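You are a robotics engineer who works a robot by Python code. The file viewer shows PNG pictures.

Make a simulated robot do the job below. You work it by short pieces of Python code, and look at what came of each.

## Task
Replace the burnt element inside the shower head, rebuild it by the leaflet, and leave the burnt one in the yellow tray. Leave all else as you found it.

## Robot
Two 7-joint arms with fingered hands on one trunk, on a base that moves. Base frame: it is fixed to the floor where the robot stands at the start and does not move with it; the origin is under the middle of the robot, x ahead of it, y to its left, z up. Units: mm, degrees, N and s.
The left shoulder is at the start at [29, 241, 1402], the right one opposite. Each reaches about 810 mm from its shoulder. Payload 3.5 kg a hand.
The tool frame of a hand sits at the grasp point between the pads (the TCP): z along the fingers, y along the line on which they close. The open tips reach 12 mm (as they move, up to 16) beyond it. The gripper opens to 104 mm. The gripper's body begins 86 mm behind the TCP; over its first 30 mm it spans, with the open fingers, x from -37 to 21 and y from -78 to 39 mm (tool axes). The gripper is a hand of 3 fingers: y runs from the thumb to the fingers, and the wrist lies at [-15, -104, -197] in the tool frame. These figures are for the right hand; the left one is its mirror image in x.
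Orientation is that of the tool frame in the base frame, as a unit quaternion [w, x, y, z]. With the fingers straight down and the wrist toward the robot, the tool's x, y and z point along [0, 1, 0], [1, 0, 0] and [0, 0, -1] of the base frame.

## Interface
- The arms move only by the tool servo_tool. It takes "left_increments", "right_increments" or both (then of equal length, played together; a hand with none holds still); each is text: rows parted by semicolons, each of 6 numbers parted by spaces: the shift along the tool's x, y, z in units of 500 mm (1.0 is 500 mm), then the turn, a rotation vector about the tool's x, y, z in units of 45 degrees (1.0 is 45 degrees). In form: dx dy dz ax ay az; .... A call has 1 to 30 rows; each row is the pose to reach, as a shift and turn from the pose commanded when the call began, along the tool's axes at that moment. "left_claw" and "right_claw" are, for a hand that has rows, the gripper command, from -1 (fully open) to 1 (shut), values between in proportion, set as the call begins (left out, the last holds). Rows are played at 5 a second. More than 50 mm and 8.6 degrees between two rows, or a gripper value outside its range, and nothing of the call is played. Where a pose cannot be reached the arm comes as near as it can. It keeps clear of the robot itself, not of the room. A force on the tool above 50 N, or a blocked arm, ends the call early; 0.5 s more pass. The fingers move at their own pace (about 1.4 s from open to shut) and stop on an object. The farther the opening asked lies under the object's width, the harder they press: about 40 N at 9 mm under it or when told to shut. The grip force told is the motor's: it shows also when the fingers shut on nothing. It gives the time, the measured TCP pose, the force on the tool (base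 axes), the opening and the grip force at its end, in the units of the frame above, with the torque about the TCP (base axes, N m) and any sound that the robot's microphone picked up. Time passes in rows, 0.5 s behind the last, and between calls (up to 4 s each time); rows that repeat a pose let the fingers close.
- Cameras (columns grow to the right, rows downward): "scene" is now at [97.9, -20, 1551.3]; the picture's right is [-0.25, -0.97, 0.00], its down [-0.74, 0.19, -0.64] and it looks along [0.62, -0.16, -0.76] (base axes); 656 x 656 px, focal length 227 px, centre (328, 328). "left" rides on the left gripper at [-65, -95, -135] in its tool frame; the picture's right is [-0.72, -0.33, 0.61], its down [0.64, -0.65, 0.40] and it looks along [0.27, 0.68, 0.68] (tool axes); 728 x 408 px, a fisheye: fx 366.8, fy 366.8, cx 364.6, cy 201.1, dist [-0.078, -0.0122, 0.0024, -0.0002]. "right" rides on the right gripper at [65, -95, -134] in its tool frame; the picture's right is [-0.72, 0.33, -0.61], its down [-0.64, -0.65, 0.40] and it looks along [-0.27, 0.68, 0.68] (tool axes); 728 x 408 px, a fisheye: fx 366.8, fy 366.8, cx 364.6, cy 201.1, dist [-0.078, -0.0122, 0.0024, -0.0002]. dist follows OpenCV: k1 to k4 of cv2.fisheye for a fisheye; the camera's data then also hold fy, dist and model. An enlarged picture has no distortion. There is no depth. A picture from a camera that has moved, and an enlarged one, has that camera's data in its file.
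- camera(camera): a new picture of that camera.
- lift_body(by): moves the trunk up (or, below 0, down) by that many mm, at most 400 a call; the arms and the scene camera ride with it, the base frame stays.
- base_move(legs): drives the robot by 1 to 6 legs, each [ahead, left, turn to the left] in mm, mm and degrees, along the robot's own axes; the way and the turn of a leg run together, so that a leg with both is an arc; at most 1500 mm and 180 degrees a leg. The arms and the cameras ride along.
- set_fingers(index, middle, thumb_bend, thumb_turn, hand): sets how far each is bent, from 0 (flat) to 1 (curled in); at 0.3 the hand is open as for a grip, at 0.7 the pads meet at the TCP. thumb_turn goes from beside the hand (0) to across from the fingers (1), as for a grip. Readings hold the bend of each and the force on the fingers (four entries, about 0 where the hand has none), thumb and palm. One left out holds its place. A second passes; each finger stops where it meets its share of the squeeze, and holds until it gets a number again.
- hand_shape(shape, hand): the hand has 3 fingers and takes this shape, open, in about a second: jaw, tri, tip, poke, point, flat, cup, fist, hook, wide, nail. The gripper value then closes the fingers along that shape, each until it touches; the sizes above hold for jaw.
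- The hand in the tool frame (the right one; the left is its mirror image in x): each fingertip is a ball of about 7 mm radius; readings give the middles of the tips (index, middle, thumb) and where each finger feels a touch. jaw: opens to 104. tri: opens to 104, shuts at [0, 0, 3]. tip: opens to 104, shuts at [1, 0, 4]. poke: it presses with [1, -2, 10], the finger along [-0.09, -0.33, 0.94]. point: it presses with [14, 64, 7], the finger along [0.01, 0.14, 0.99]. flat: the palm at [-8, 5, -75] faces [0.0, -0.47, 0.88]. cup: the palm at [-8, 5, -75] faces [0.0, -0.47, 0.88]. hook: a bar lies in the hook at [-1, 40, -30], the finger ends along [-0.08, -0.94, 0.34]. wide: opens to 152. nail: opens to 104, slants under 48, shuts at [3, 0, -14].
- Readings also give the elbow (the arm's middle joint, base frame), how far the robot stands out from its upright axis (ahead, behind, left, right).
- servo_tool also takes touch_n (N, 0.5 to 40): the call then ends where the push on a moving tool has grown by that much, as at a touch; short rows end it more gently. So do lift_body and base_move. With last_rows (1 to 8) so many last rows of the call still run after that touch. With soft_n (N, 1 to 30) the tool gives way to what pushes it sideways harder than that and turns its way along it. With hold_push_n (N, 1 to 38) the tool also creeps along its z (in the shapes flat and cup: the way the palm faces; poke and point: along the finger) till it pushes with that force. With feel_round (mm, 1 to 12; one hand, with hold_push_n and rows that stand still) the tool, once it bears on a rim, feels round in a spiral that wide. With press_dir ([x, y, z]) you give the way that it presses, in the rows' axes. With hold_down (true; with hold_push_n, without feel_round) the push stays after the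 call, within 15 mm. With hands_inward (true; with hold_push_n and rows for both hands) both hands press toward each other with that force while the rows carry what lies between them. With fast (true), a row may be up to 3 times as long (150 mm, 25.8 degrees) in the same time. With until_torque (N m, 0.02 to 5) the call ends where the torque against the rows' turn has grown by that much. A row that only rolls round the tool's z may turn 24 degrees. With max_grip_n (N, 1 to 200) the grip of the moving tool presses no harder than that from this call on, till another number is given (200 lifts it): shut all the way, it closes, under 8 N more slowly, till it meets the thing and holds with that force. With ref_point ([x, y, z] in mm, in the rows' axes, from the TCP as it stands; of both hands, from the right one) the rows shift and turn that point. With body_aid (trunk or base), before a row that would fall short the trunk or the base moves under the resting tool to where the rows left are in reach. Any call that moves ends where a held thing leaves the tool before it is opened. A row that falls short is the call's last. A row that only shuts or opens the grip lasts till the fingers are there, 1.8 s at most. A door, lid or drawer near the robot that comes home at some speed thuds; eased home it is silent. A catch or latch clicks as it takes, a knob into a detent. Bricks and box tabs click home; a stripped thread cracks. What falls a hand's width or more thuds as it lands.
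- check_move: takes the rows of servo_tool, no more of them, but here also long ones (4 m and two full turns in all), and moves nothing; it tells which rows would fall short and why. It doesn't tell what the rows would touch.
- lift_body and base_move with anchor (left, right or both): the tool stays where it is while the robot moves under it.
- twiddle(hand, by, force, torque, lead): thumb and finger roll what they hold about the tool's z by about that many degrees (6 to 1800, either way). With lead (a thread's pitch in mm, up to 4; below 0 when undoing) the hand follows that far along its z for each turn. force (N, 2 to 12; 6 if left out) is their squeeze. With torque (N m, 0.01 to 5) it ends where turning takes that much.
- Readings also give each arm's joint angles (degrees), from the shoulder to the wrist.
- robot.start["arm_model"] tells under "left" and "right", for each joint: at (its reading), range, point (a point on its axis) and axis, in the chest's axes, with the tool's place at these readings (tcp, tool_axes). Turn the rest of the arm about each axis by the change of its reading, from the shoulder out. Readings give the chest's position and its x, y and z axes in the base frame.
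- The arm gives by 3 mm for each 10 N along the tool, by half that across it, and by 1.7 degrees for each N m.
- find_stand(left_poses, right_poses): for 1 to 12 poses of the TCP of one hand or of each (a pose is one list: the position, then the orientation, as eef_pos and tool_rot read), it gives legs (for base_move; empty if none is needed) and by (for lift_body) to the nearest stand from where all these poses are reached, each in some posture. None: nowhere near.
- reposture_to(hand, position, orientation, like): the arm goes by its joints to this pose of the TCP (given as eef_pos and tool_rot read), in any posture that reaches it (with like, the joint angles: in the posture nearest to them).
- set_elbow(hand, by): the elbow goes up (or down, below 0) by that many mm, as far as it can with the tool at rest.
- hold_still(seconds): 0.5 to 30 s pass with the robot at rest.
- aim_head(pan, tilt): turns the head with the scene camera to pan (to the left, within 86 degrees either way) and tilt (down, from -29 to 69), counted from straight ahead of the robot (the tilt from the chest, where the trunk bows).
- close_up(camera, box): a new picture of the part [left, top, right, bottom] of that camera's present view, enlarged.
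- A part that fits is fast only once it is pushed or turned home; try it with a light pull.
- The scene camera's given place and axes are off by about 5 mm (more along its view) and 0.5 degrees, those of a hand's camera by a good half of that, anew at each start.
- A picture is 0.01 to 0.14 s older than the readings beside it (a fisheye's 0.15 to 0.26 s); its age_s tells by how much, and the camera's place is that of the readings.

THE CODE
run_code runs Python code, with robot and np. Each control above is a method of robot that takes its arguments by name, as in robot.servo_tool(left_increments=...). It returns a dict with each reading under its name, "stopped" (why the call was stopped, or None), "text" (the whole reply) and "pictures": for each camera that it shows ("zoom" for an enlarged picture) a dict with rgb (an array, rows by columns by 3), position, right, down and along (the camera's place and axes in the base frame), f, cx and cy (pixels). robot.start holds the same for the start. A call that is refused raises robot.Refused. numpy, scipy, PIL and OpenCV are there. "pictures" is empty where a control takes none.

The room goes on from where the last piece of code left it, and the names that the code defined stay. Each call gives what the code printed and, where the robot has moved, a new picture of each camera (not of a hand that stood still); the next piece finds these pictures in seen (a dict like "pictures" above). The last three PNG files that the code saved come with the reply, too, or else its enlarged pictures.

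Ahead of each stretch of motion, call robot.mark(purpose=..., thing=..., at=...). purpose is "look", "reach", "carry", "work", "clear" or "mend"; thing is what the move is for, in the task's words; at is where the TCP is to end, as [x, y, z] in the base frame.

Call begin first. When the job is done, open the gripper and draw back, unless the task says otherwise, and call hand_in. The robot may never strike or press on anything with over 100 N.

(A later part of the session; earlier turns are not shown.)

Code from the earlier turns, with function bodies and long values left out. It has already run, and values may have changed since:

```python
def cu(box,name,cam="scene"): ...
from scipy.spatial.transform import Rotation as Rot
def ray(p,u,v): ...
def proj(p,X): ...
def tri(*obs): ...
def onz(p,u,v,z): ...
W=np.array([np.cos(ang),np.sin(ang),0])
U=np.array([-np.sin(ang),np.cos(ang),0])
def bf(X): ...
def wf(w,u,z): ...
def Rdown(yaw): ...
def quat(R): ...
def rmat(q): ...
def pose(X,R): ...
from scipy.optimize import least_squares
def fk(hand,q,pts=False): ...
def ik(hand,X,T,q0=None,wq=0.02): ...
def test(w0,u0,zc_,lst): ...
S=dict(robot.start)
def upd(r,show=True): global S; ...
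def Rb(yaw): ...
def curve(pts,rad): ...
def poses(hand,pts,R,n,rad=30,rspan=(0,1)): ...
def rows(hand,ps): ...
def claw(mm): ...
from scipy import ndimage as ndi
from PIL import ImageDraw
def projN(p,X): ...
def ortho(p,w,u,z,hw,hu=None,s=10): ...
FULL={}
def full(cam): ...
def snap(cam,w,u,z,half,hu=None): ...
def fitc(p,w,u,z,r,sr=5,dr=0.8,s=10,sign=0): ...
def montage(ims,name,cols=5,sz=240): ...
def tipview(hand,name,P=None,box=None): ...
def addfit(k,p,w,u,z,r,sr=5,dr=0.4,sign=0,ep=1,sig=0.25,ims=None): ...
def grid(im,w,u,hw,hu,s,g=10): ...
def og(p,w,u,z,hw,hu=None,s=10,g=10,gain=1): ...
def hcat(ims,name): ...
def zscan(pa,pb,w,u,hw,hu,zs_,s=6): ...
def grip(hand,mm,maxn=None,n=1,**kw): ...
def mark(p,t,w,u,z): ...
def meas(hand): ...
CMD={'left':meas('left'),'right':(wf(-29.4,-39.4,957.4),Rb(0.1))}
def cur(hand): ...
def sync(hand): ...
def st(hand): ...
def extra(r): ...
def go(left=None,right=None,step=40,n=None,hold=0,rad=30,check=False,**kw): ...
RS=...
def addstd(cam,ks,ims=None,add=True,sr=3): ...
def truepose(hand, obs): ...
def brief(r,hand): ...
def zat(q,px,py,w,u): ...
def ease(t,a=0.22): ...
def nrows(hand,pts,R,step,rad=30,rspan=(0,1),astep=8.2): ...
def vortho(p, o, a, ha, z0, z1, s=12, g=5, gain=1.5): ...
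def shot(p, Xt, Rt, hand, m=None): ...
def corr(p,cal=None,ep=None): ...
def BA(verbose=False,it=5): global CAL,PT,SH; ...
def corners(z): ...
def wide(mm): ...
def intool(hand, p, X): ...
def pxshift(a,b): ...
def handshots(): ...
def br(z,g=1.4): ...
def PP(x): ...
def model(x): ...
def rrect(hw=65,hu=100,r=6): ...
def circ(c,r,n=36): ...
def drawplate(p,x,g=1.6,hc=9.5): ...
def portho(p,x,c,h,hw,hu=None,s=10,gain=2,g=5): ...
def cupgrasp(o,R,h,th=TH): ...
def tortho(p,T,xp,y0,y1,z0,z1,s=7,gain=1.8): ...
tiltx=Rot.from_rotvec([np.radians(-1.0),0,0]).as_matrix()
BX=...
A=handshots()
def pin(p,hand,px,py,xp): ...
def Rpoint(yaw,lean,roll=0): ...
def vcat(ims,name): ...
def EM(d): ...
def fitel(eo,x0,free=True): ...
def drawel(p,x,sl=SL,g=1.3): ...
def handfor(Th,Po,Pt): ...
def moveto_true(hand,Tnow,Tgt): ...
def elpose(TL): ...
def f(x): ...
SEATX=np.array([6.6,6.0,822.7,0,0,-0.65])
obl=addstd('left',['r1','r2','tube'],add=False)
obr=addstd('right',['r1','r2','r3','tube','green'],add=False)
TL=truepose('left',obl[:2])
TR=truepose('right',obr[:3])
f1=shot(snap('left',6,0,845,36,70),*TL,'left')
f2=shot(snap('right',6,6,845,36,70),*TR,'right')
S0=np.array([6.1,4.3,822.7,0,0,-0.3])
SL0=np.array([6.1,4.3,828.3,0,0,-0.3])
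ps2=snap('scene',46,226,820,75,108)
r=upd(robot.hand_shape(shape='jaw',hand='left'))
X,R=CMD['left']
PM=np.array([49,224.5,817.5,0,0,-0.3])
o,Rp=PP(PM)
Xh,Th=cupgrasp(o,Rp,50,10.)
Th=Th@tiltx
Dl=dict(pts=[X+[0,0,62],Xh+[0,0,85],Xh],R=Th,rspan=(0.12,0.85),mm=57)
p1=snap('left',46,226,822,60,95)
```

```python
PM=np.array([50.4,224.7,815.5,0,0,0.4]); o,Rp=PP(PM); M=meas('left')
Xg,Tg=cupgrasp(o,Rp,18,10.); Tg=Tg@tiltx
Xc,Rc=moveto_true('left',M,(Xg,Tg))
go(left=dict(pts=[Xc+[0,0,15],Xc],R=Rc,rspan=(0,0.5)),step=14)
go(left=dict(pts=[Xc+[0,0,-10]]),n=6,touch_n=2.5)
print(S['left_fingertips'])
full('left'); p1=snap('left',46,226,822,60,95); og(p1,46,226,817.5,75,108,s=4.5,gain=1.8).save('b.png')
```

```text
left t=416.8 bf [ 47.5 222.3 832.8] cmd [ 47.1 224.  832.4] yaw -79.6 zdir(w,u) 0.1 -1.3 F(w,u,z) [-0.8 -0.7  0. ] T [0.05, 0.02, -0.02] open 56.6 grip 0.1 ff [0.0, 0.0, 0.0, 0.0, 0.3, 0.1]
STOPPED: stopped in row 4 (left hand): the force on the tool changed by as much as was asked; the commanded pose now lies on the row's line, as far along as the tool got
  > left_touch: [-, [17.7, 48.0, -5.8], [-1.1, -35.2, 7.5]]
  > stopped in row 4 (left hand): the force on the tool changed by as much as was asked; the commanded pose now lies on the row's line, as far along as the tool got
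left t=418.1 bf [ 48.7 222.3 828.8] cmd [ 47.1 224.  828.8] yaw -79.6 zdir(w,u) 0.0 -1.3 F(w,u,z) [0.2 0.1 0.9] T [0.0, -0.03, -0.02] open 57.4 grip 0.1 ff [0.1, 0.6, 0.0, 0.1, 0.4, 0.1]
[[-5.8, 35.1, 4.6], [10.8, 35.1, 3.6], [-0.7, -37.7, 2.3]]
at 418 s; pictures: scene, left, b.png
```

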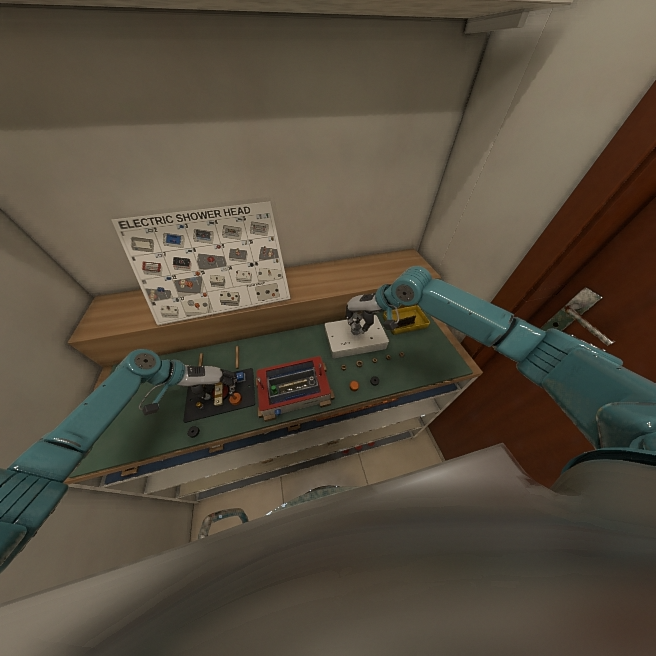

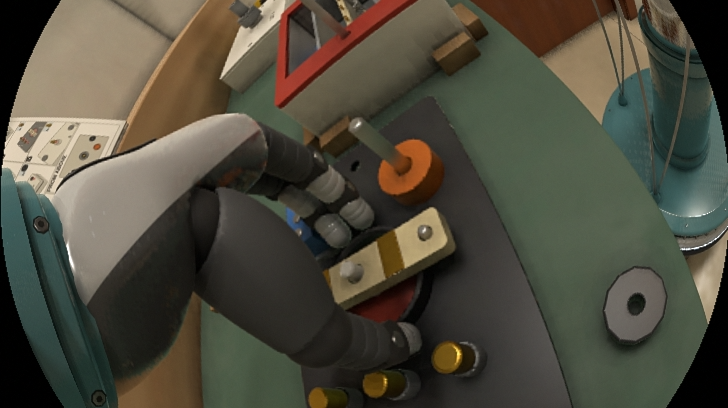

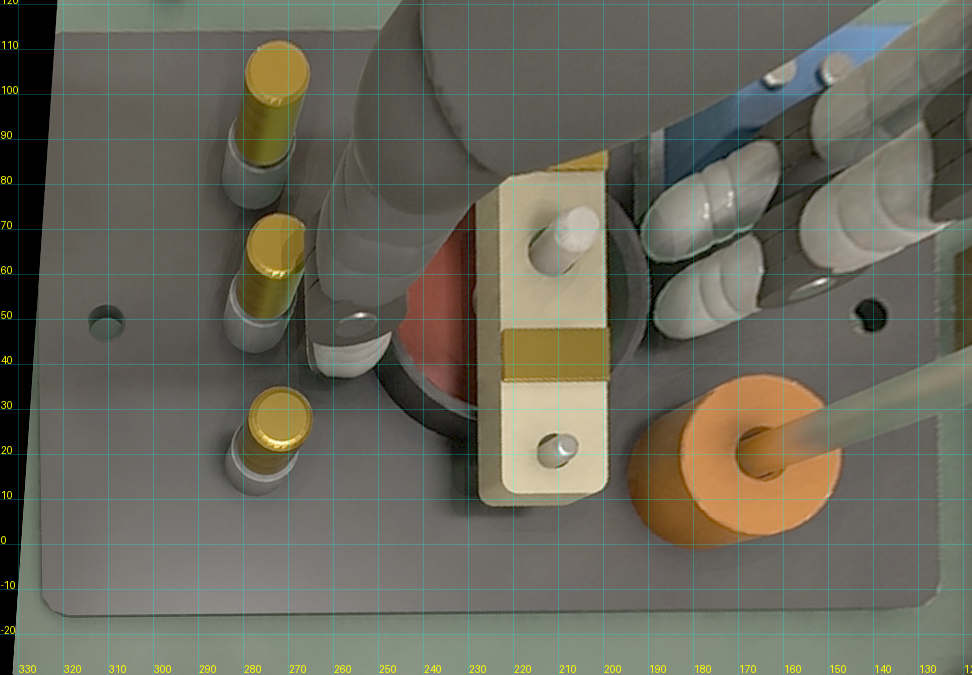

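```python
X,R=CMD['left']
go(left=dict(pts=[X+1.4*U+0.2*W+[0,0,-1.2]]),n=2)
grip('left',20,22,n=4)
Cc=handshots()
for k in BX: print(k,pxshift(A[k],Cc[k]))
montage([(k,A[k]) for k in BX]+[(k,Cc[k]) for k in BX],'a.png',6,210)
```

```text
> left_touch: [-, [18.1, 48.6, -7.1], [-3.9, -39.3, 10.8]]
left t=418.7 bf [ 48.4 224.  829.9] cmd [ 47.3 225.4 827.6] yaw -79.6 zdir(w,u) 0.1 -1.3 F(w,u,z) [-0.8 -1.2  1.6] T [0.05, 0.0, -0.07] open 56.6 grip 0.0 ff [0.1, 1.0, 0.0, 0.1, 1.9, 0.0]
  > left_touch: [[-4.9, 25.5, 4.2], [10.1, 27.3, 3.7], [-0.8, -29.5, 4.1]]
left t=420.1 bf [ 47.8 224.5 829. ] cmd [ 47.3 225.4 827.6] yaw -79.7 zdir(w,u) 0.1 -1.1 F(w,u,z) [-1.1  0.1  2.6] T [0.14, 0.02, -0.08] open 45.6 grip 22.6 ff [12.9, 8.1, 0.1, 0.0, 24.2, 0.1]
  tips [[-6.1, 29.1, 3.8], [10.2, 31.6, 4.0], [-0.3, -32.3, 2.9]]
shaft ((-2, -16), 0.42)
pin ((5, -10), 0.92)
brassF ((-73, -60), 0.55)
brassB ((-72, 20), 0.56)
finger ((-2, 3), 0.85)
thumb ((1, 7), 0.87)
at 420 s; pictures: scene, left, a.png
```

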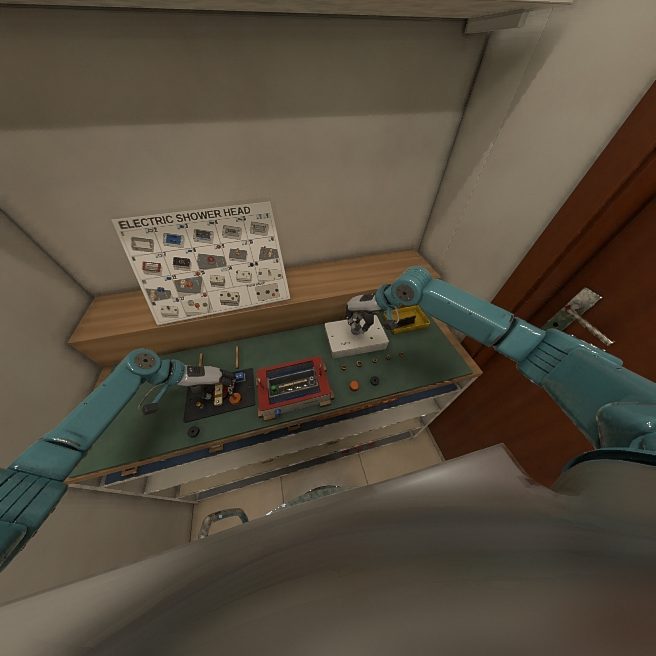

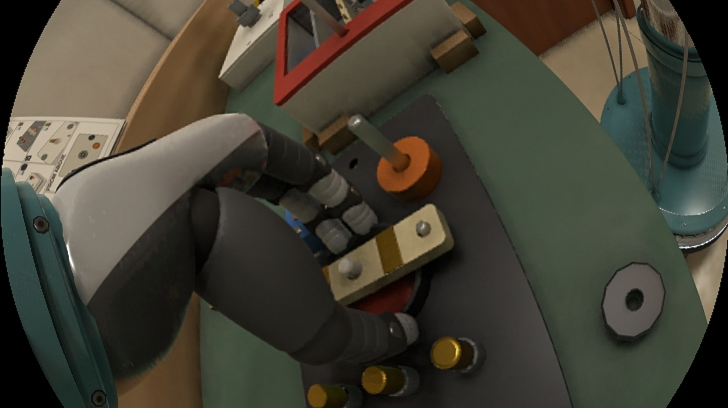

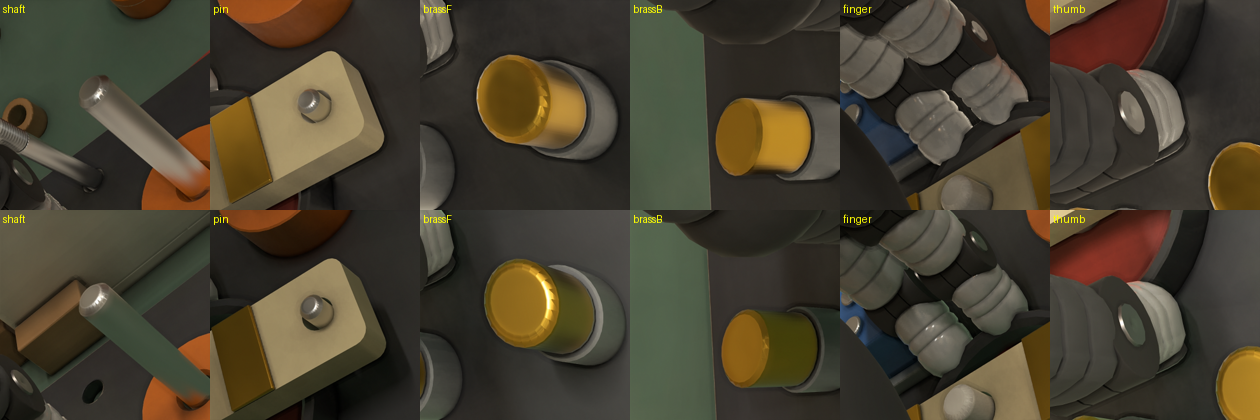

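```python
X,R=CMD['left']; b=bf(X)
Rn=Rot.from_rotvec([0,0,np.radians(-0.75)]).as_matrix()@R
Dl=dict(pts=[wf(b[0],b[1],961),wf(3.4,5.0,955)],R=Rn)
mark("carry","black plate",3.4,5,884)
go(Dl,rad=24,step=36)
full('left'); full('right'); full('scene')
ims=[]; obl=addstd('left',['r2','r3','r4'],ims,add=False); obr=addstd('right',['r1','r2','r3'],ims,add=False)
hl=dict(R=snap('left',5.7,-80.7,943,14),L=snap('left',6.7,89.6,943,14)); hs_=dict(R=snap('scene',5.7,-80.7,943,14),L=snap('scene',6.7,89.6,943,14)); hr=snap('right',5.7,-80.7,936,22)
for n,p,w,u in (('lR',hl['R'],5.7,-80.7),('lL',hl['L'],6.7,89.6),('sR',hs_['R'],5.7,-80.7),('sL',hs_['L'],6.7,89.6),('rR',hr,5.7,-80.7)): ims.append((n,og(p,w,u,943,12,s=10,g=5,gain=2)))
montage(ims,'a.png',6,200); br(hr,1.6).save('b.png'); br(snap('scene',6,5,920,85,115),1.5).save('c.png')
```

```text
> left_touch: [[-5.8, 26.0, 3.8], [11.2, 26.5, 4.2], [0.4, -27.3, 3.2]]
left t=423.1 bf [  6.    4.4 956.1] cmd [  3.4   5.  955. ] yaw -80.0 zdir(w,u) 0.2 -1.2 F(w,u,z) [ 0.1  0.7 -2.7] T [0.01, 0.02, 0.03] open 45.0 grip 21.7 ff [12.6, 7.8, 0.0, 0.1, 20.8, 0.0]
  left r2 [-3.1 -1.8  0. ] 6.62
  left r3 [ 0.2 -0.2  0. ] 3.78
  left r4 [ 0.3 -0.   0. ] 3.78
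  right r1 [-0.4 -0.5  0. ] 4.81
  right r2 [-0.4 -0.5  0. ] 6.78
  right r3 [-0.5 -0.5  0. ] 3.81
at 423 s; pictures: scene, left, a.png, b.png, c.png
```

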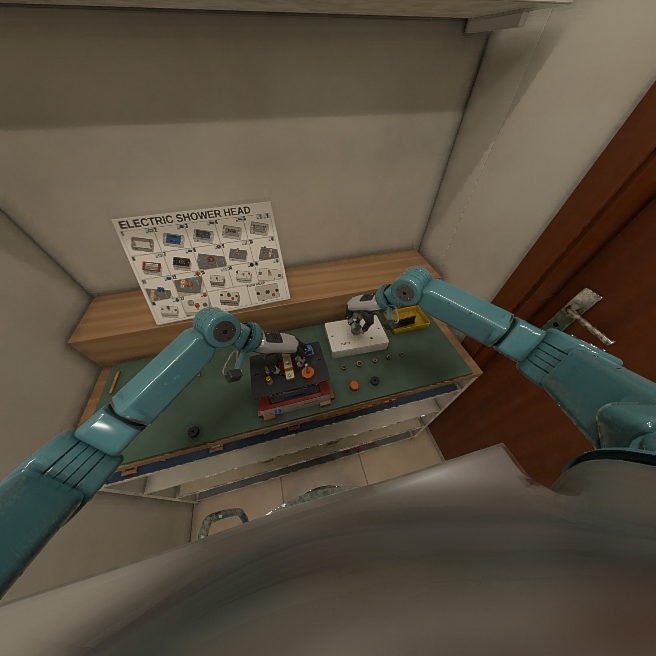

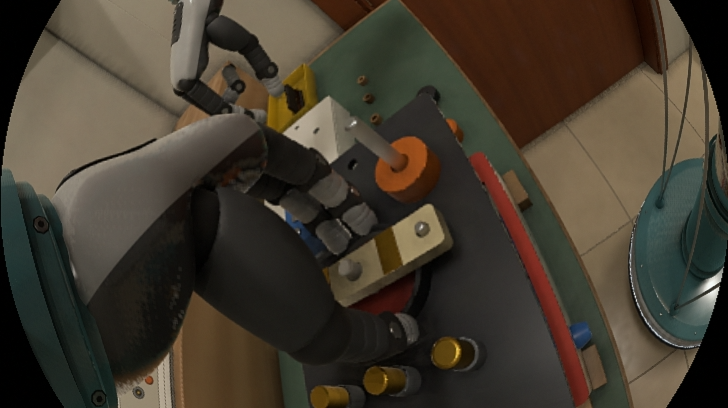

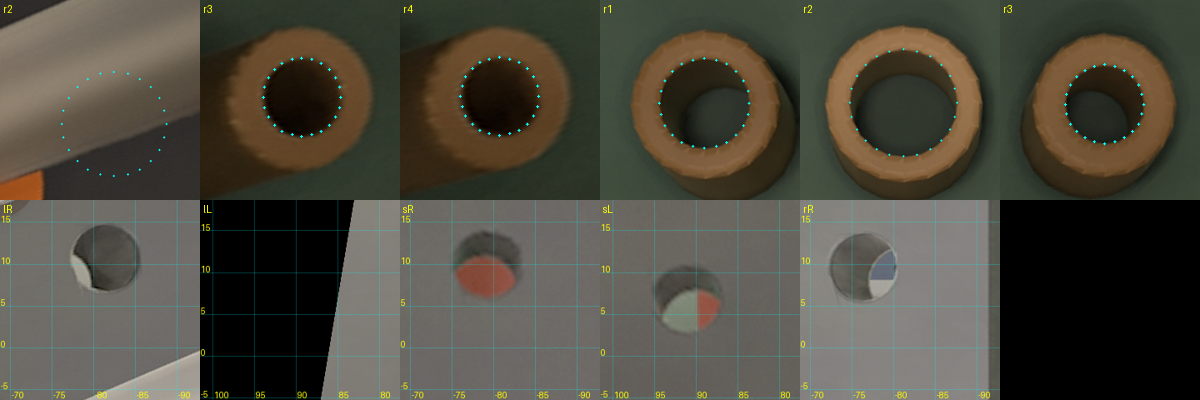

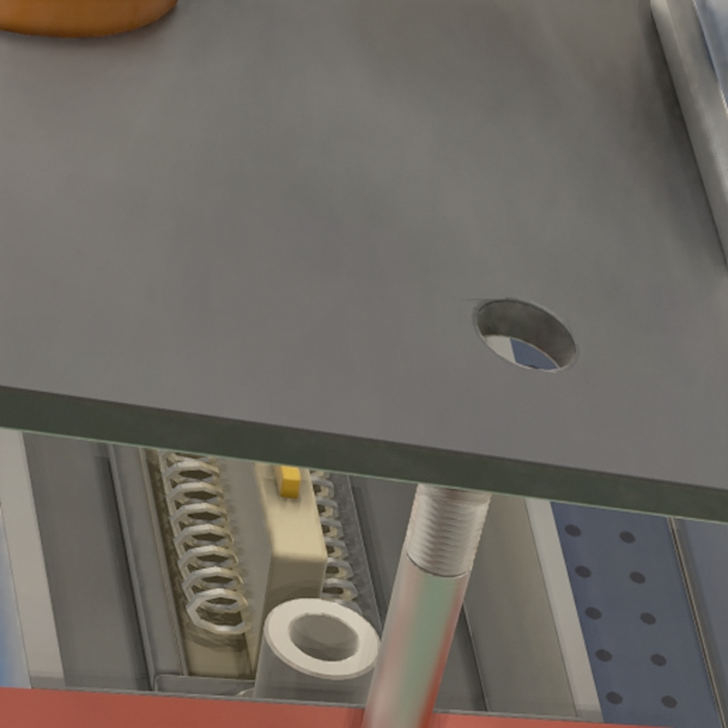

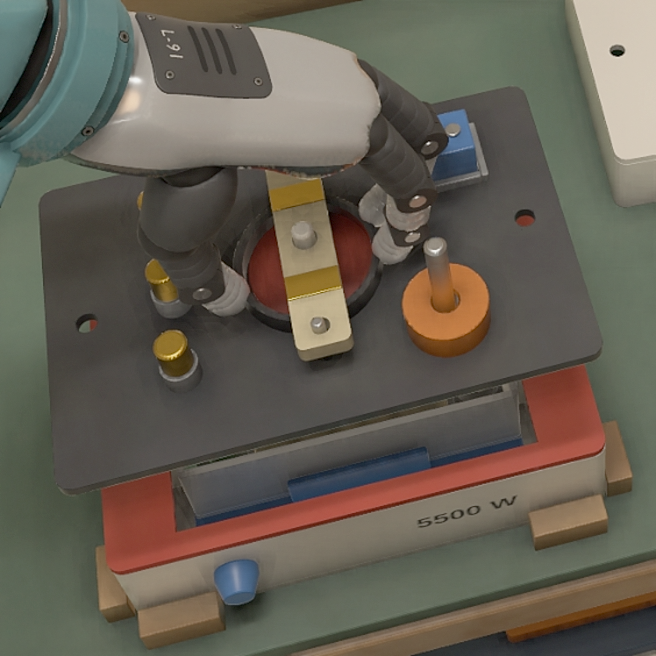

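```python
def seg(a,b,n=14):
    a=np.array(a,float);b=np.array(b,float); t=np.linspace(0,1,n)[:,None]; d=(b-a)/np.linalg.norm(b-a); return [(p,d) for p in a+(b-a)*t]
def cir(c,r,n=16,a0=0,a1=360): return [(np.array([c[0]+r*np.cos(t),c[1]+r*np.sin(t),c[2]]),np.array([-np.sin(t),np.cos(t),0])) for t in np.radians(np.linspace(a0,a1,n,endpoint=False))]
def edgefit(views,x0,ranges=(2.5,1.2,0.7),prior=(5,5,5,2,2,2),sig=None,draw=None):
    # views: list of (picture(corrected), samples, cam_sigma)
    x=np.r_[x0,np.zeros(3*len(views))].astype(float); G=[ndi.gaussian_filter(np.sqrt(v[0]['rgb'].astype(float)),(1,1,0)) for v in views]
    for rg in ranges:
        o,R=PP(x); M=[]
        for vi,(p,sm,sg) in enumerate(views):
            for P_,d in sm:
                X=o+R@P_+x[6+3*vi:9+3*vi]; uv=projN(p,X); t=projN(p,X+R@d*.1)-uv; t/=np.linalg.norm(t); n=np.array([-t[1],t[0]])
                sc=p['f']/((X-p['position'])@p['along']); L=max(3,rg*sc); k=np.arange(-L,L+.01,.5); Hh,Ww=p['rgb'].shape[:2]
                if not(L+2<uv[0]<Ww-L-2 and L+2<uv[1]<Hh-L-2): continue
                pr=np.mean([np.stack([ndi.map_coordinates(G[vi][...,c],[uv[1]-.5+k*n[1]+j*t[1],uv[0]-.5+k*n[0]+j*t[0]],order=1) for c in range(3)],-1) for j in (-1.5,0,1.5)],0)
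                g=np.linalg.norm(np.gradient(pr,axis=0),axis=1); i=g.argmax()
                if g[i]>0.08 and 0<i<len(k)-1: M.append((vi,P_,uv+n*k[i],n,sc))
        def f(x):
            o,R=PP(x)
            return np.r_[[(projN(views[vi][0],o+R@P_+x[6+3*vi:9+3*vi])-q)@n/sc/0.25 for vi,P_,q,n,sc in M],(x[:6]-x0)/np.array(prior),np.concatenate([x[6+3*i:9+3*i]/v[2] for i,v in enumerate(views)])]
        s=least_squares(f,x,loss='cauchy',f_scale=1.0); x=s.x
    print('pose',np.round(x[:6],2),'cam',np.round(x[6:],1),'inl',int((np.abs(s.fun[:len(M)])<1.5).sum()),len(M))
    ims=[]
    for vi,(p,sm,sg) in enumerate(views):
        I=br(p,1.6); d=ImageDraw.Draw(I)
        for j,(v,P_,q,n,sc) in enumerate(M):
            if v==vi: d.ellipse([q[0]-2,q[1]-2,q[0]+2,q[1]+2],fill=(0,255,0) if abs(s.fun[j])<1.5 else (255,0,0))
        ims.append(I)
    return x[:6],ims
TL=truepose('left',obl[1:]); TR=truepose('right',obr)
vl=shot(snap('left',-10,-10,944,62,85),*TL,'left'); vr=shot(snap('right',6,-60,944,70,40),*TR,'right'); vs=corr(snap('scene',6,5,944,72,106))
hR=cir([0,-85.15,0],4); hL=cir([0,85.15,0],4)
def plviews(vs,vl,vr): return [(vs,seg([65,-90,0],[65,-50,0],8)+seg([65,70,0],[65,92,0],6)+seg([-65,-90,-5],[-65,90,-5],24)+seg([-55,100,0],[55,100,0])+seg([-55,-100,0],[55,-100,0])+hR+hL,0.4),
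       (vl,seg([-65,-90,-2.5],[-65,70,-2.5],1)+seg([-55,-100,0],[0,-100,0])+seg([65,15,0],[65,70,0],8)+hR+cir([-32,52.5,24],6,12),0.8),
       (vr,seg([-55,-100,-5],[55,-100,-5])+seg([65,-90,0],[65,-50,0],8)+seg([-65,-90,0],[-65,-20,0],10)+hR,0.8)]
x1,ims=edgefit(plviews(vs,vl,vr),np.array([7.5,5,944.5,0,0,1.0]))
for I,n in zip(ims,'abc'): I.save(n+'.png')
o,R=PP(x1); print(bf(o+R@[0,-85.15,-5]),bf(o+R@[0,85.15,-5]),PT['studR'],PT['studL'])
```

```text
true [  5.9   4.5 956. ] cmd [  3.4   5.  955. ] read [  6.    4.4 956.1] drot [-0.  0. -0.] cost 0.2
  true [  79.6 -212.3  963.8] cmd [  80. -215.  962.] read [  79.3 -212.7  963.7] drot [ 0. -0.  0.] cost 0.3
pose [  8.1   6.1 943.9  -0.6   0.8   0.7] cam [-0.1 -0.  -0.1  0.1 -0.3 -0.1  0.6  1.3  0.4] inl 160 183
[  9.  -79.1 939.8] [  7.   91.2 938.1] [  5.7 -80.7 928.3] [  6.8  89.6 927.7]
at 423 s; pictures: a.png, b.png, c.png
```

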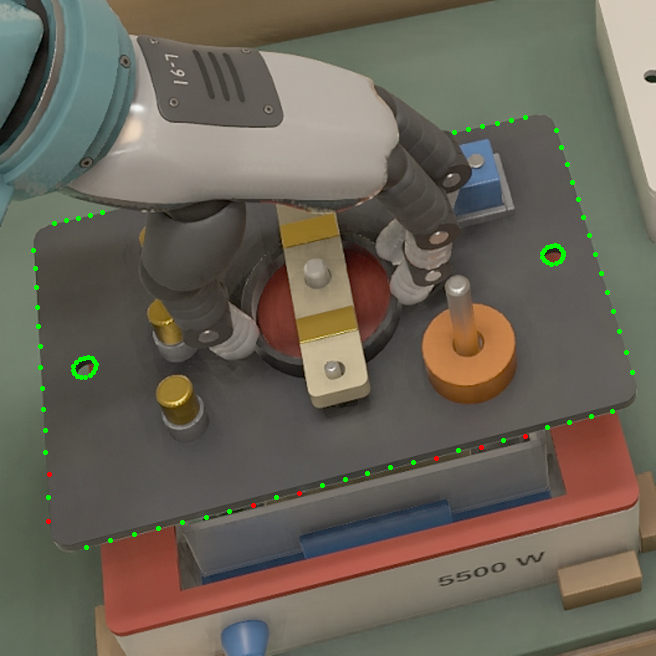

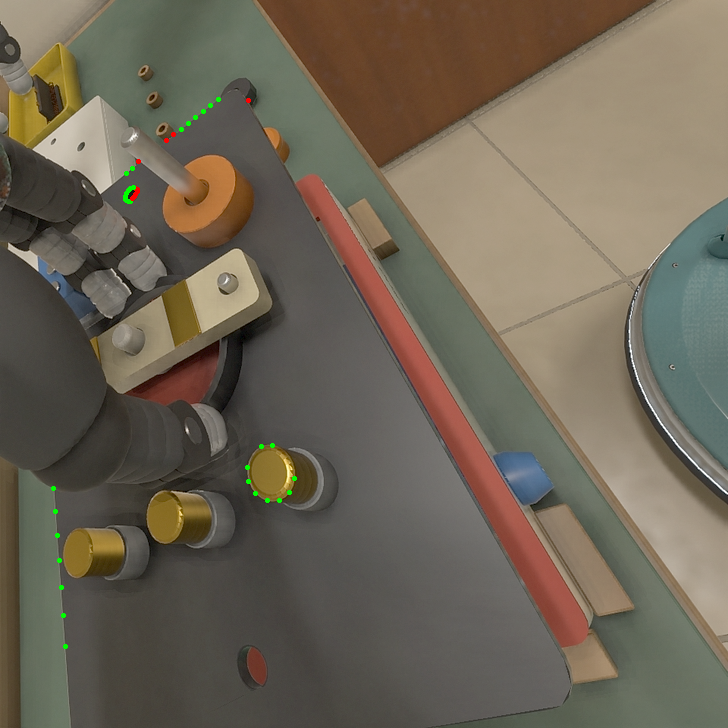

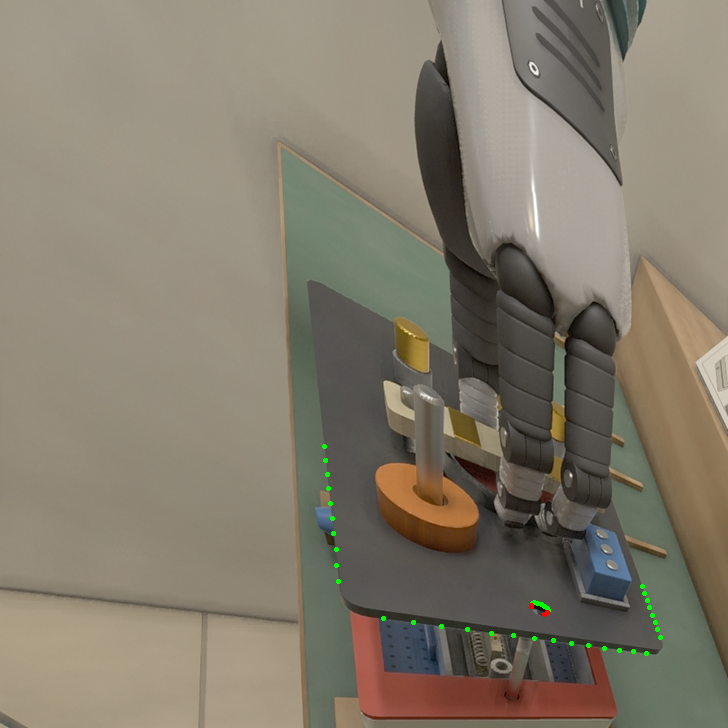

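```python
import inspect
np.set_printoptions(precision=2,suppress=True)
print(PT, RS)
```

```text
{'inlet': array([  6.2 ,   5.04, 969.  ]), 'r1': array([  38.16, -166.08,  823.33]), 'r2': array([  37.87, -221.12,  823.41]), 'r3': array([  37.59, -276.09,  821.54]), 'r4': array([  37.32, -326.08,  821.64]), 'r5': array([  37.04, -376.04,  821.75]), 'studL': array([  6.75,  89.61, 927.74]), 'studR': array([  5.71, -80.68, 928.27]), 't1': array([ 39.6 , -38.82, 894.75]), 't3': array([ 39.62, -60.93, 894.64]), 'tube': array([  5.81, -52.84, 859.24]), 'green': array([  5.96,  61.13, 860.07]), 'tube2': array([  6.25, -51.07, 859.24])} {'studL': (1.97, -1), 'studR': (1.97, -1), 'inlet': (7.5, 1), 'r1': (4.7, 1), 'r2': (6.7, 1), 'r3': (3.7, 1), 'r4': (3.7, 1), 'r5': (3.7, 1), 't1': (2.9, -1), 't3': (2.9, -1), 'c1': (5, 0), 'c2': (5, 0), 'c3': (5, 0), 'stem': (3, 0), 'tube': (3.5, 1), 'green': (6, -1), 'tube2': (3.5, 1)}
at 423 s; pictures: none, as the robot has not moved
```

```python
Xc,Rc=moveto_true('left',TL,handfor(TL,PP(x1),PP([6.2,4.7,935.5,0,0,-0.35])))
print(bf(Xc), np.degrees(Rot.from_matrix(Rc@CMD['left'][1].T).as_rotvec()))
b=bf(Xc); mark('carry','black plate',b[0],b[1],884)
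r=go(left=dict(pts=[Xc],R=Rc),n=3,touch_n=3)
for c in ('scene','left','right'): full(c)
vs=snap('scene',6,4,935,70,105); vl=snap('left',6,-20,935,70,90); vr=snap('right',6,-40,935,70,70)
hcat([br(vs,1.6),br(vl,1.6),br(vr,1.6)]).save('a.png')
```

```text
[  1.34   3.52 946.52] [ 0.23 -0.96 -1.04]
  > left_touch: [[-5.0, 25.8, 4.0], [10.8, 26.4, 3.9], [-0.4, -27.7, 2.8]]
left t=424.0 bf [  3.69   4.37 947.1 ] cmd [  1.34   3.52 946.52] yaw -81.4 zdir(w,u) 0.6 -0.8 F(w,u,z) [ 0.52 -0.21 -2.9 ] T [0.0, 0.04, 0.01] open 45.0 grip 22.4 ff [12.6, 7.7, 0.1, 0.0, 20.8, 0.1]
Traceback (most recent call last):
  File "code102", line 7, in <module>
    hcat([br(vs,1.6),br(vl,1.6),br(vr,1.6)]).save('a.png')
    ~~~~^^^^^^^^^^^^^^^^^^^^^^^^^^^^^^^^^^^^
TypeError: hcat() missing 1 required positional argument: 'name'
at 424 s; pictures: scene, left, 715_zoom.png, 716_zoom.png, 717_zoom.png
```

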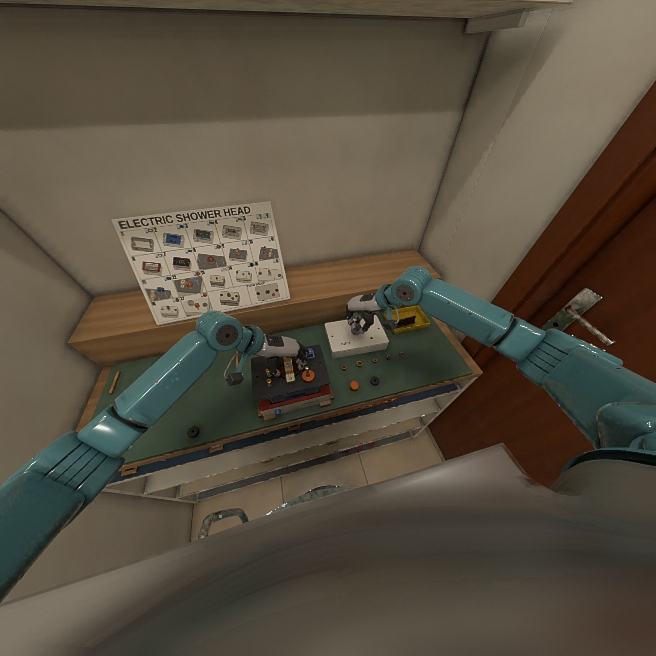

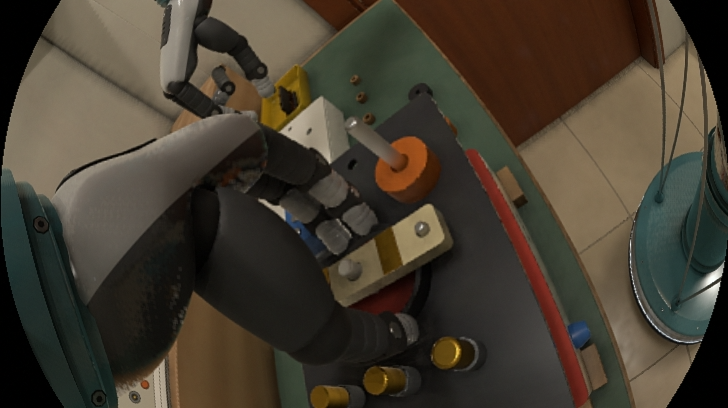

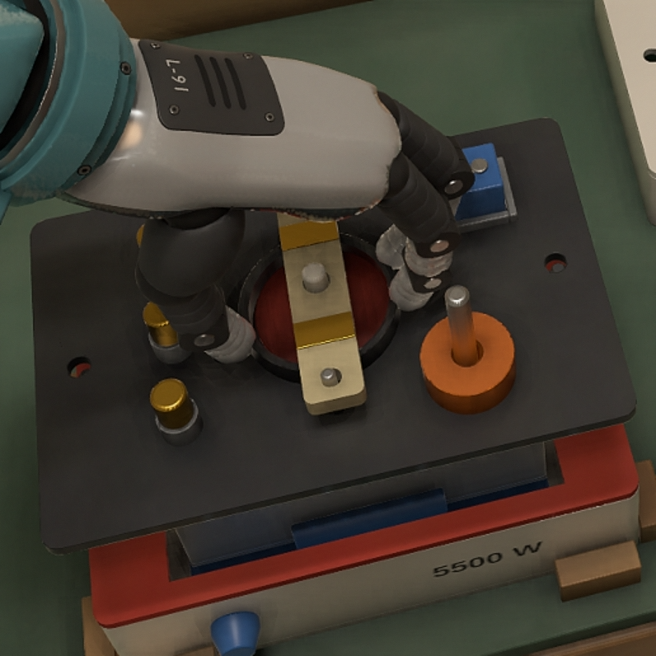

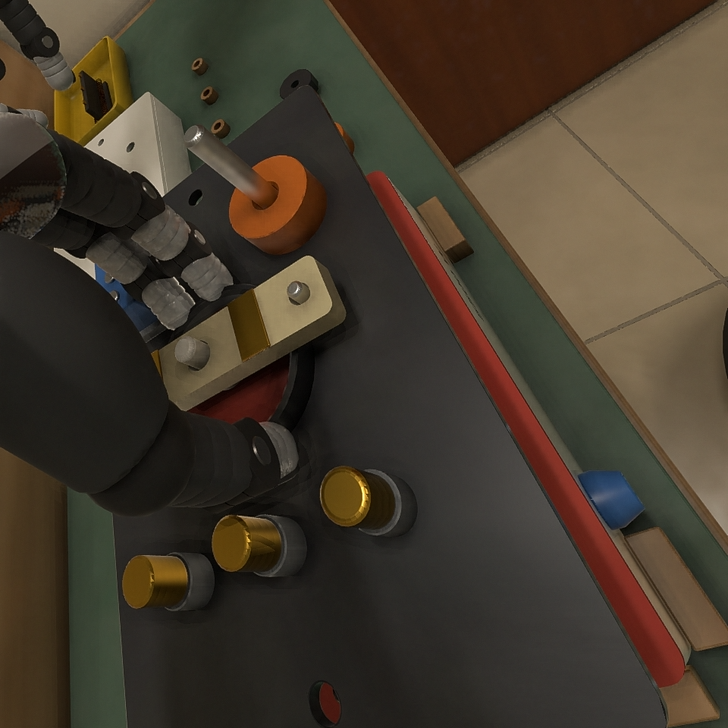

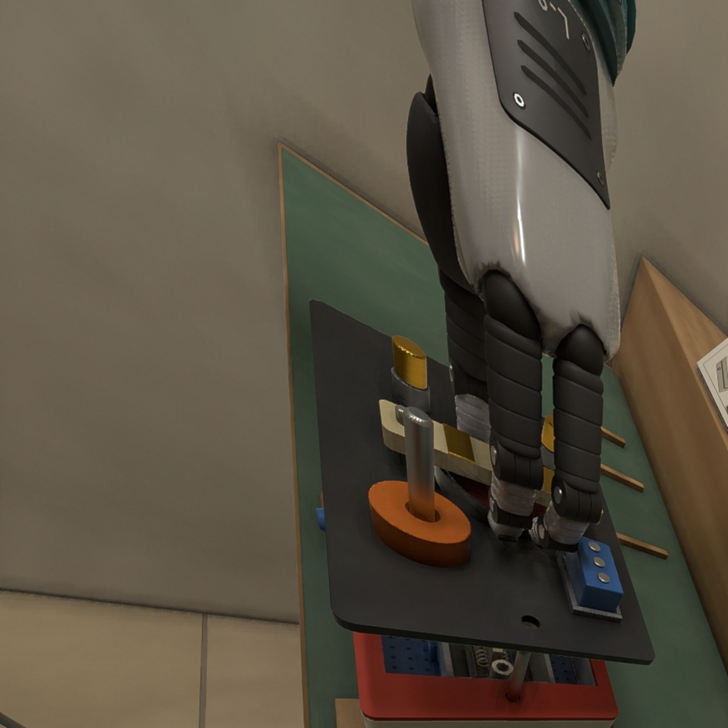

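```python
ims=[]
obs=addstd('left',['r1','r2','r3','r4','r5'],ims,add=False)
a=snap('scene',6,-80.5,932,12); b_=snap('scene',6.8,89.6,932,12)
c=snap('left',6.8,89.6,932,12); d=snap('right',6,-80.5,932,14)
def dr(p):
    I=br(p,1.8); D=ImageDraw.Draw(I); q=corr(p)
    for k in ('studL','studR'):
        w,u,z=PT[k]
        for zz,rr,col in ((z,2,(0,255,0)),(935.5,4,(0,255,255))):
            pts=np.array([wf(w+rr*np.cos(t),u+rr*np.sin(t),zz) for t in np.linspace(0,2*np.pi,30)])
            D.line([tuple(v) for v in projN(q,pts)],fill=col)
    return I.resize((500,500))
hcat([dr(b_),dr(a),dr(c),dr(d)],'a.png')
montage(ims,'b.png')
```

```text
left r1 [ 2.18 -2.56  0.  ] 4.65
  left r2 [ 0.13 -2.4   0.  ] 6.75
  left r3 [-2.79  2.62  0.  ] 3.5
  left r4 [ 1.44 -2.26  0.  ] 3.51
  left r5 [-1.5  -3.07  0.  ] 3.48
at 424 s; pictures: a.png, b.png
```

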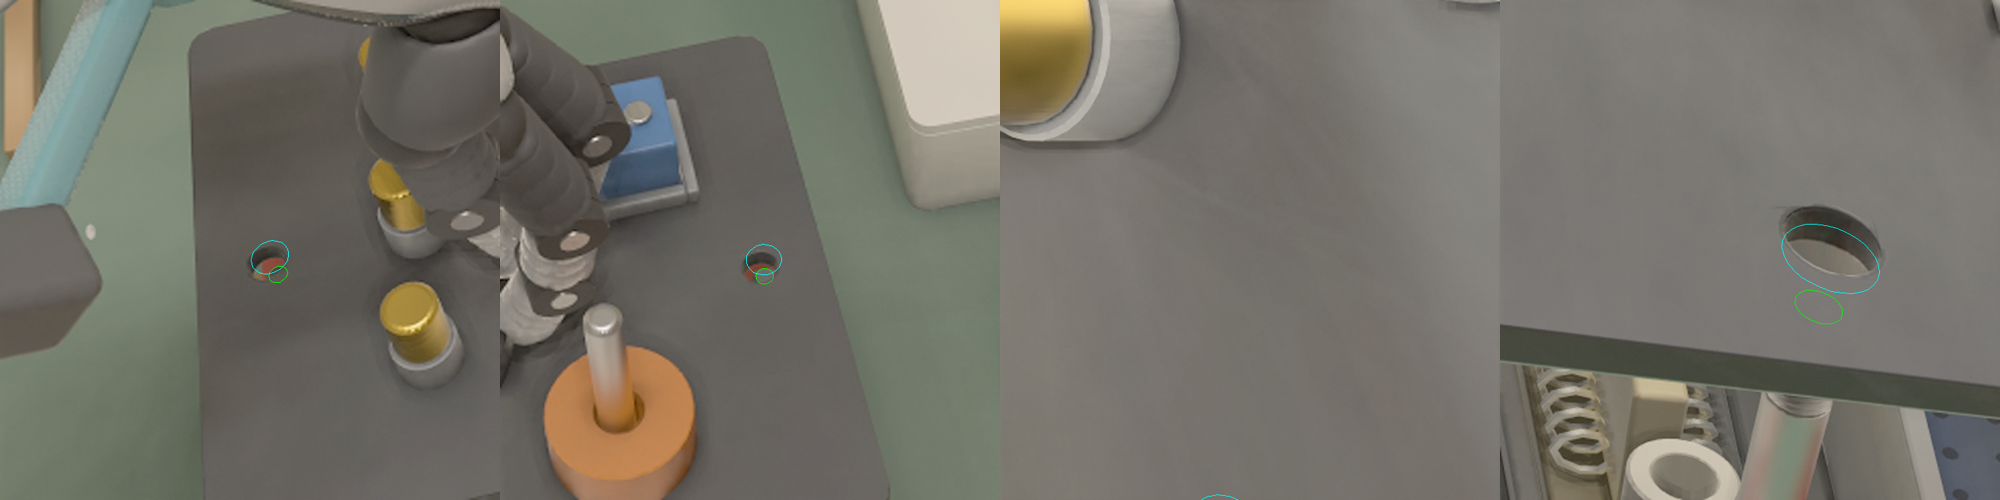

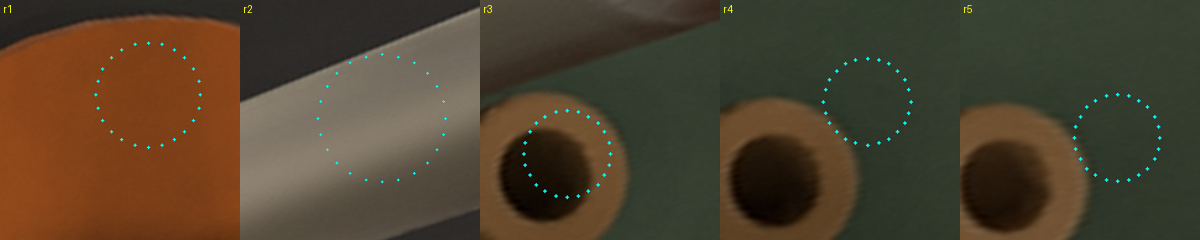

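```python
ims=[]
obsL=addstd('left',['r3','r4','r5'],ims,add=False,sr=10)
obsR=addstd('right',['r1','t1','t3'][:0],ims,add=False)
montage(ims,'b.png')
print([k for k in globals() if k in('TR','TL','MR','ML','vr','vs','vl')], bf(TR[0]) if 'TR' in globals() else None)
print(S['left_tool_rot'],S['left_eef_pos'],S['right_tool_rot'],S['right_eef_pos'])
print(FULL['left']['position'],FULL['left']['along'],FULL['left'].get('age_s'))
TL2=truepose('left',obsL)
```

```text
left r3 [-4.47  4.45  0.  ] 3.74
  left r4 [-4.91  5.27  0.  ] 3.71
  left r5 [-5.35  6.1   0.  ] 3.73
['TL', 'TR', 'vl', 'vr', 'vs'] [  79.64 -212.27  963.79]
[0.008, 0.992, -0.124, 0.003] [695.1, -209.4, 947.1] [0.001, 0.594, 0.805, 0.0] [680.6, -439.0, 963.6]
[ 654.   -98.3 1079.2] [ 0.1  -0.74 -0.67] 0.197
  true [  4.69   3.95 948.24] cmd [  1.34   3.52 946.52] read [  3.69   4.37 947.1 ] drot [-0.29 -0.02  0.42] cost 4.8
at 424 s; pictures: b.png
```

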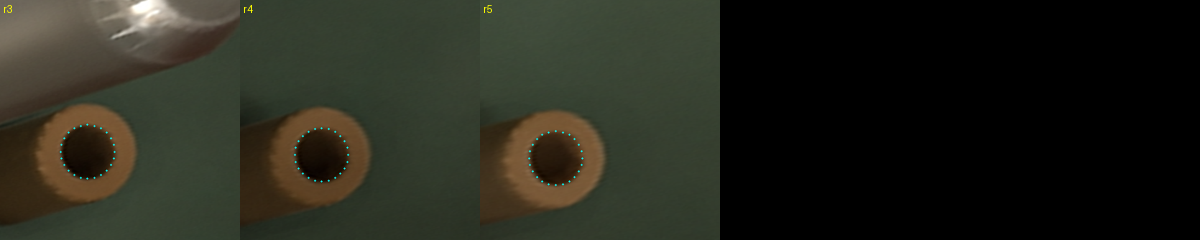

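```python
vs_=corr(snap('scene',6,4,935,70,105)); vl_=shot(snap('left',6,-20,935,70,90),*TL2,'left'); vr_=shot(snap('right',6,-40,935,70,70),*TR,'right')
x2,ims=edgefit(plviews(vs_,vl_,vr_),np.array([6.2,4.7,935.5,0,0,-0.35]))
o,R=PP(x2)
for s_ in (-85.15,85.15): print(bf(o+R@np.array([0,s_,-5])))
hcat(ims,'a.png')
```

```text
pose [  6.22   5.79 934.99  -0.25   0.53  -0.59] cam [-1.   0.2 -0.2  0.3 -1.7  0.4  0.3 -0.3  2.5] inl 154 182
[  5.29 -79.37 930.36]
[  7.05  90.92 929.62]
at 424 s; pictures: none, as the robot has not moved
```

```python
X,R=CMD['left']; X1=X+U*(-0.8)+W*0.2
b=bf(X1); print(b)
r=go(left=dict(pts=[X1+[0,0,-1.5],X1+[0,0,-22]],R=R),n=5,rad=0.5,touch_n=3)
full('scene'); full('right')
hcat([br(snap('scene',6,4,915,70,105),1.6),br(snap('right',6,-40,915,70,70),1.6)],'a.png')
hcat(ims,'b.png')
```

```text
[  1.54   2.72 946.52]
  > left_touch: [[-5.0, 25.8, 3.8], [10.6, 27.0, 4.1], [-0.6, -27.5, 2.7]]
left t=425.5 bf [  2.88   2.19 925.  ] cmd [  1.54   2.72 924.52] yaw -81.3 zdir(w,u) 0.9 -0.3 F(w,u,z) [-0.2  -1.06 -2.5 ] T [-0.02, 0.0, 0.0] open 45.0 grip 21.3 ff [12.6, 7.8, 0.0, 0.1, 20.7, 0.0]
at 426 s; pictures: scene, left, a.png
```

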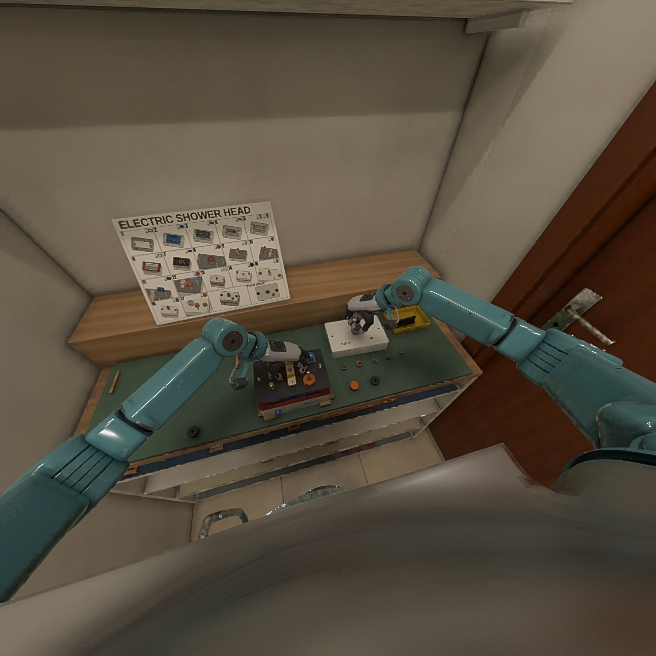

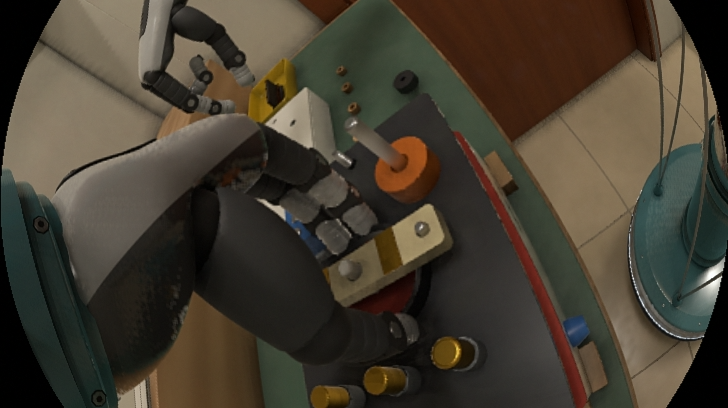

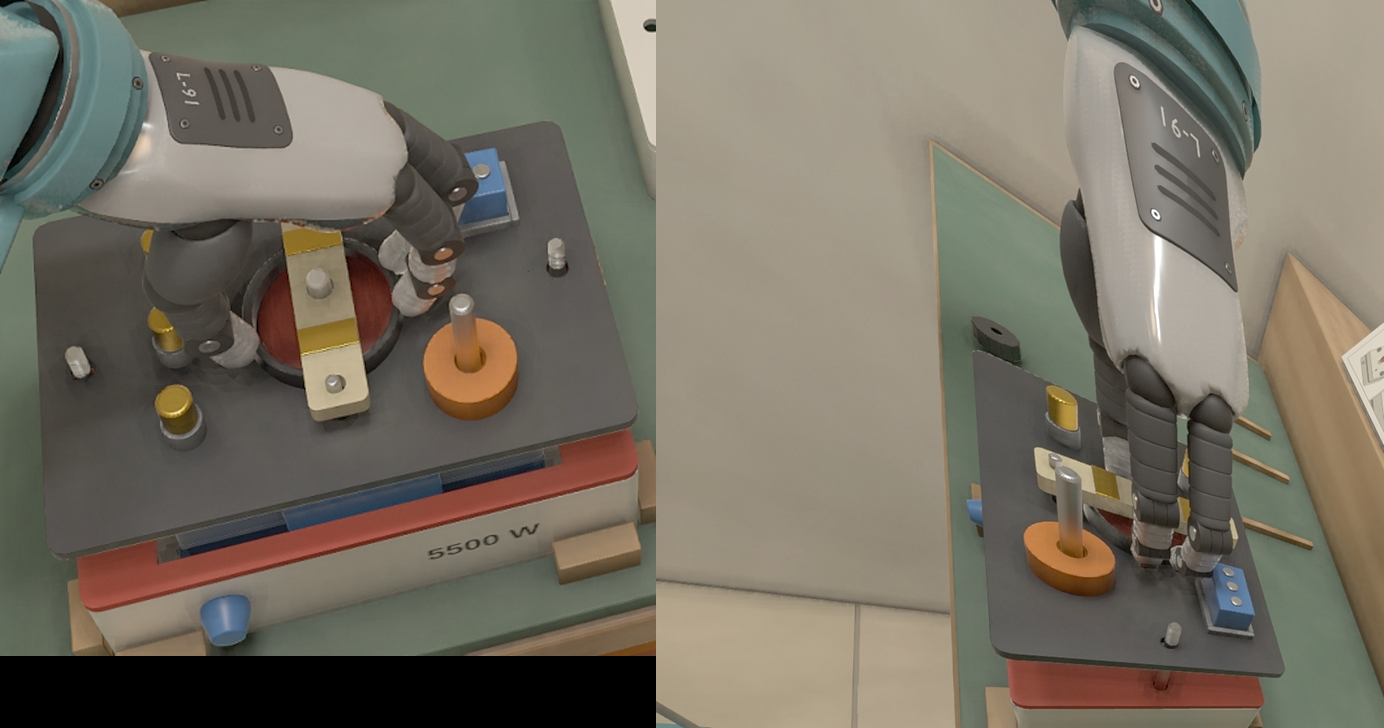

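```python
X,R=CMD['left']; X1=X+U*0.3
r=go(left=dict(pts=[np.r_[X1[:2],881.5]],R=R),n=9,touch_n=4)
full('scene'); full('right')
hcat([br(snap('scene',6,4,875,70,105),1.6),br(snap('right',6,-40,875,70,70),1.6)],'a.png')
```

```text
STOPPED: stopped in row 9 (left hand): the force on the tool changed by as much as was asked; the commanded pose now lies on the row's line, as far along as the tool got
  > left_touch: [[-4.1, 25.7, 3.7], [9.7, 26.2, 3.6], [0.2, -27.6, 3.2]]
  > stopped in row 9 (left hand): the force on the tool changed by as much as was asked; the commanded pose now lies on the row's line, as far along as the tool got
left t=428.2 bf [  3.23   3.42 885.9 ] cmd [  1.54   3.02 885.9 ] yaw -81.3 zdir(w,u) 1.0 -0.3 F(w,u,z) [-0.09  0.72 -1.9 ] T [-0.04, 0.01, 0.0] open 44.7 grip 22.0 ff [13.9, 8.2, 0.0, 0.0, 21.5, 0.0]
at 428 s; pictures: scene, left, a.png
```

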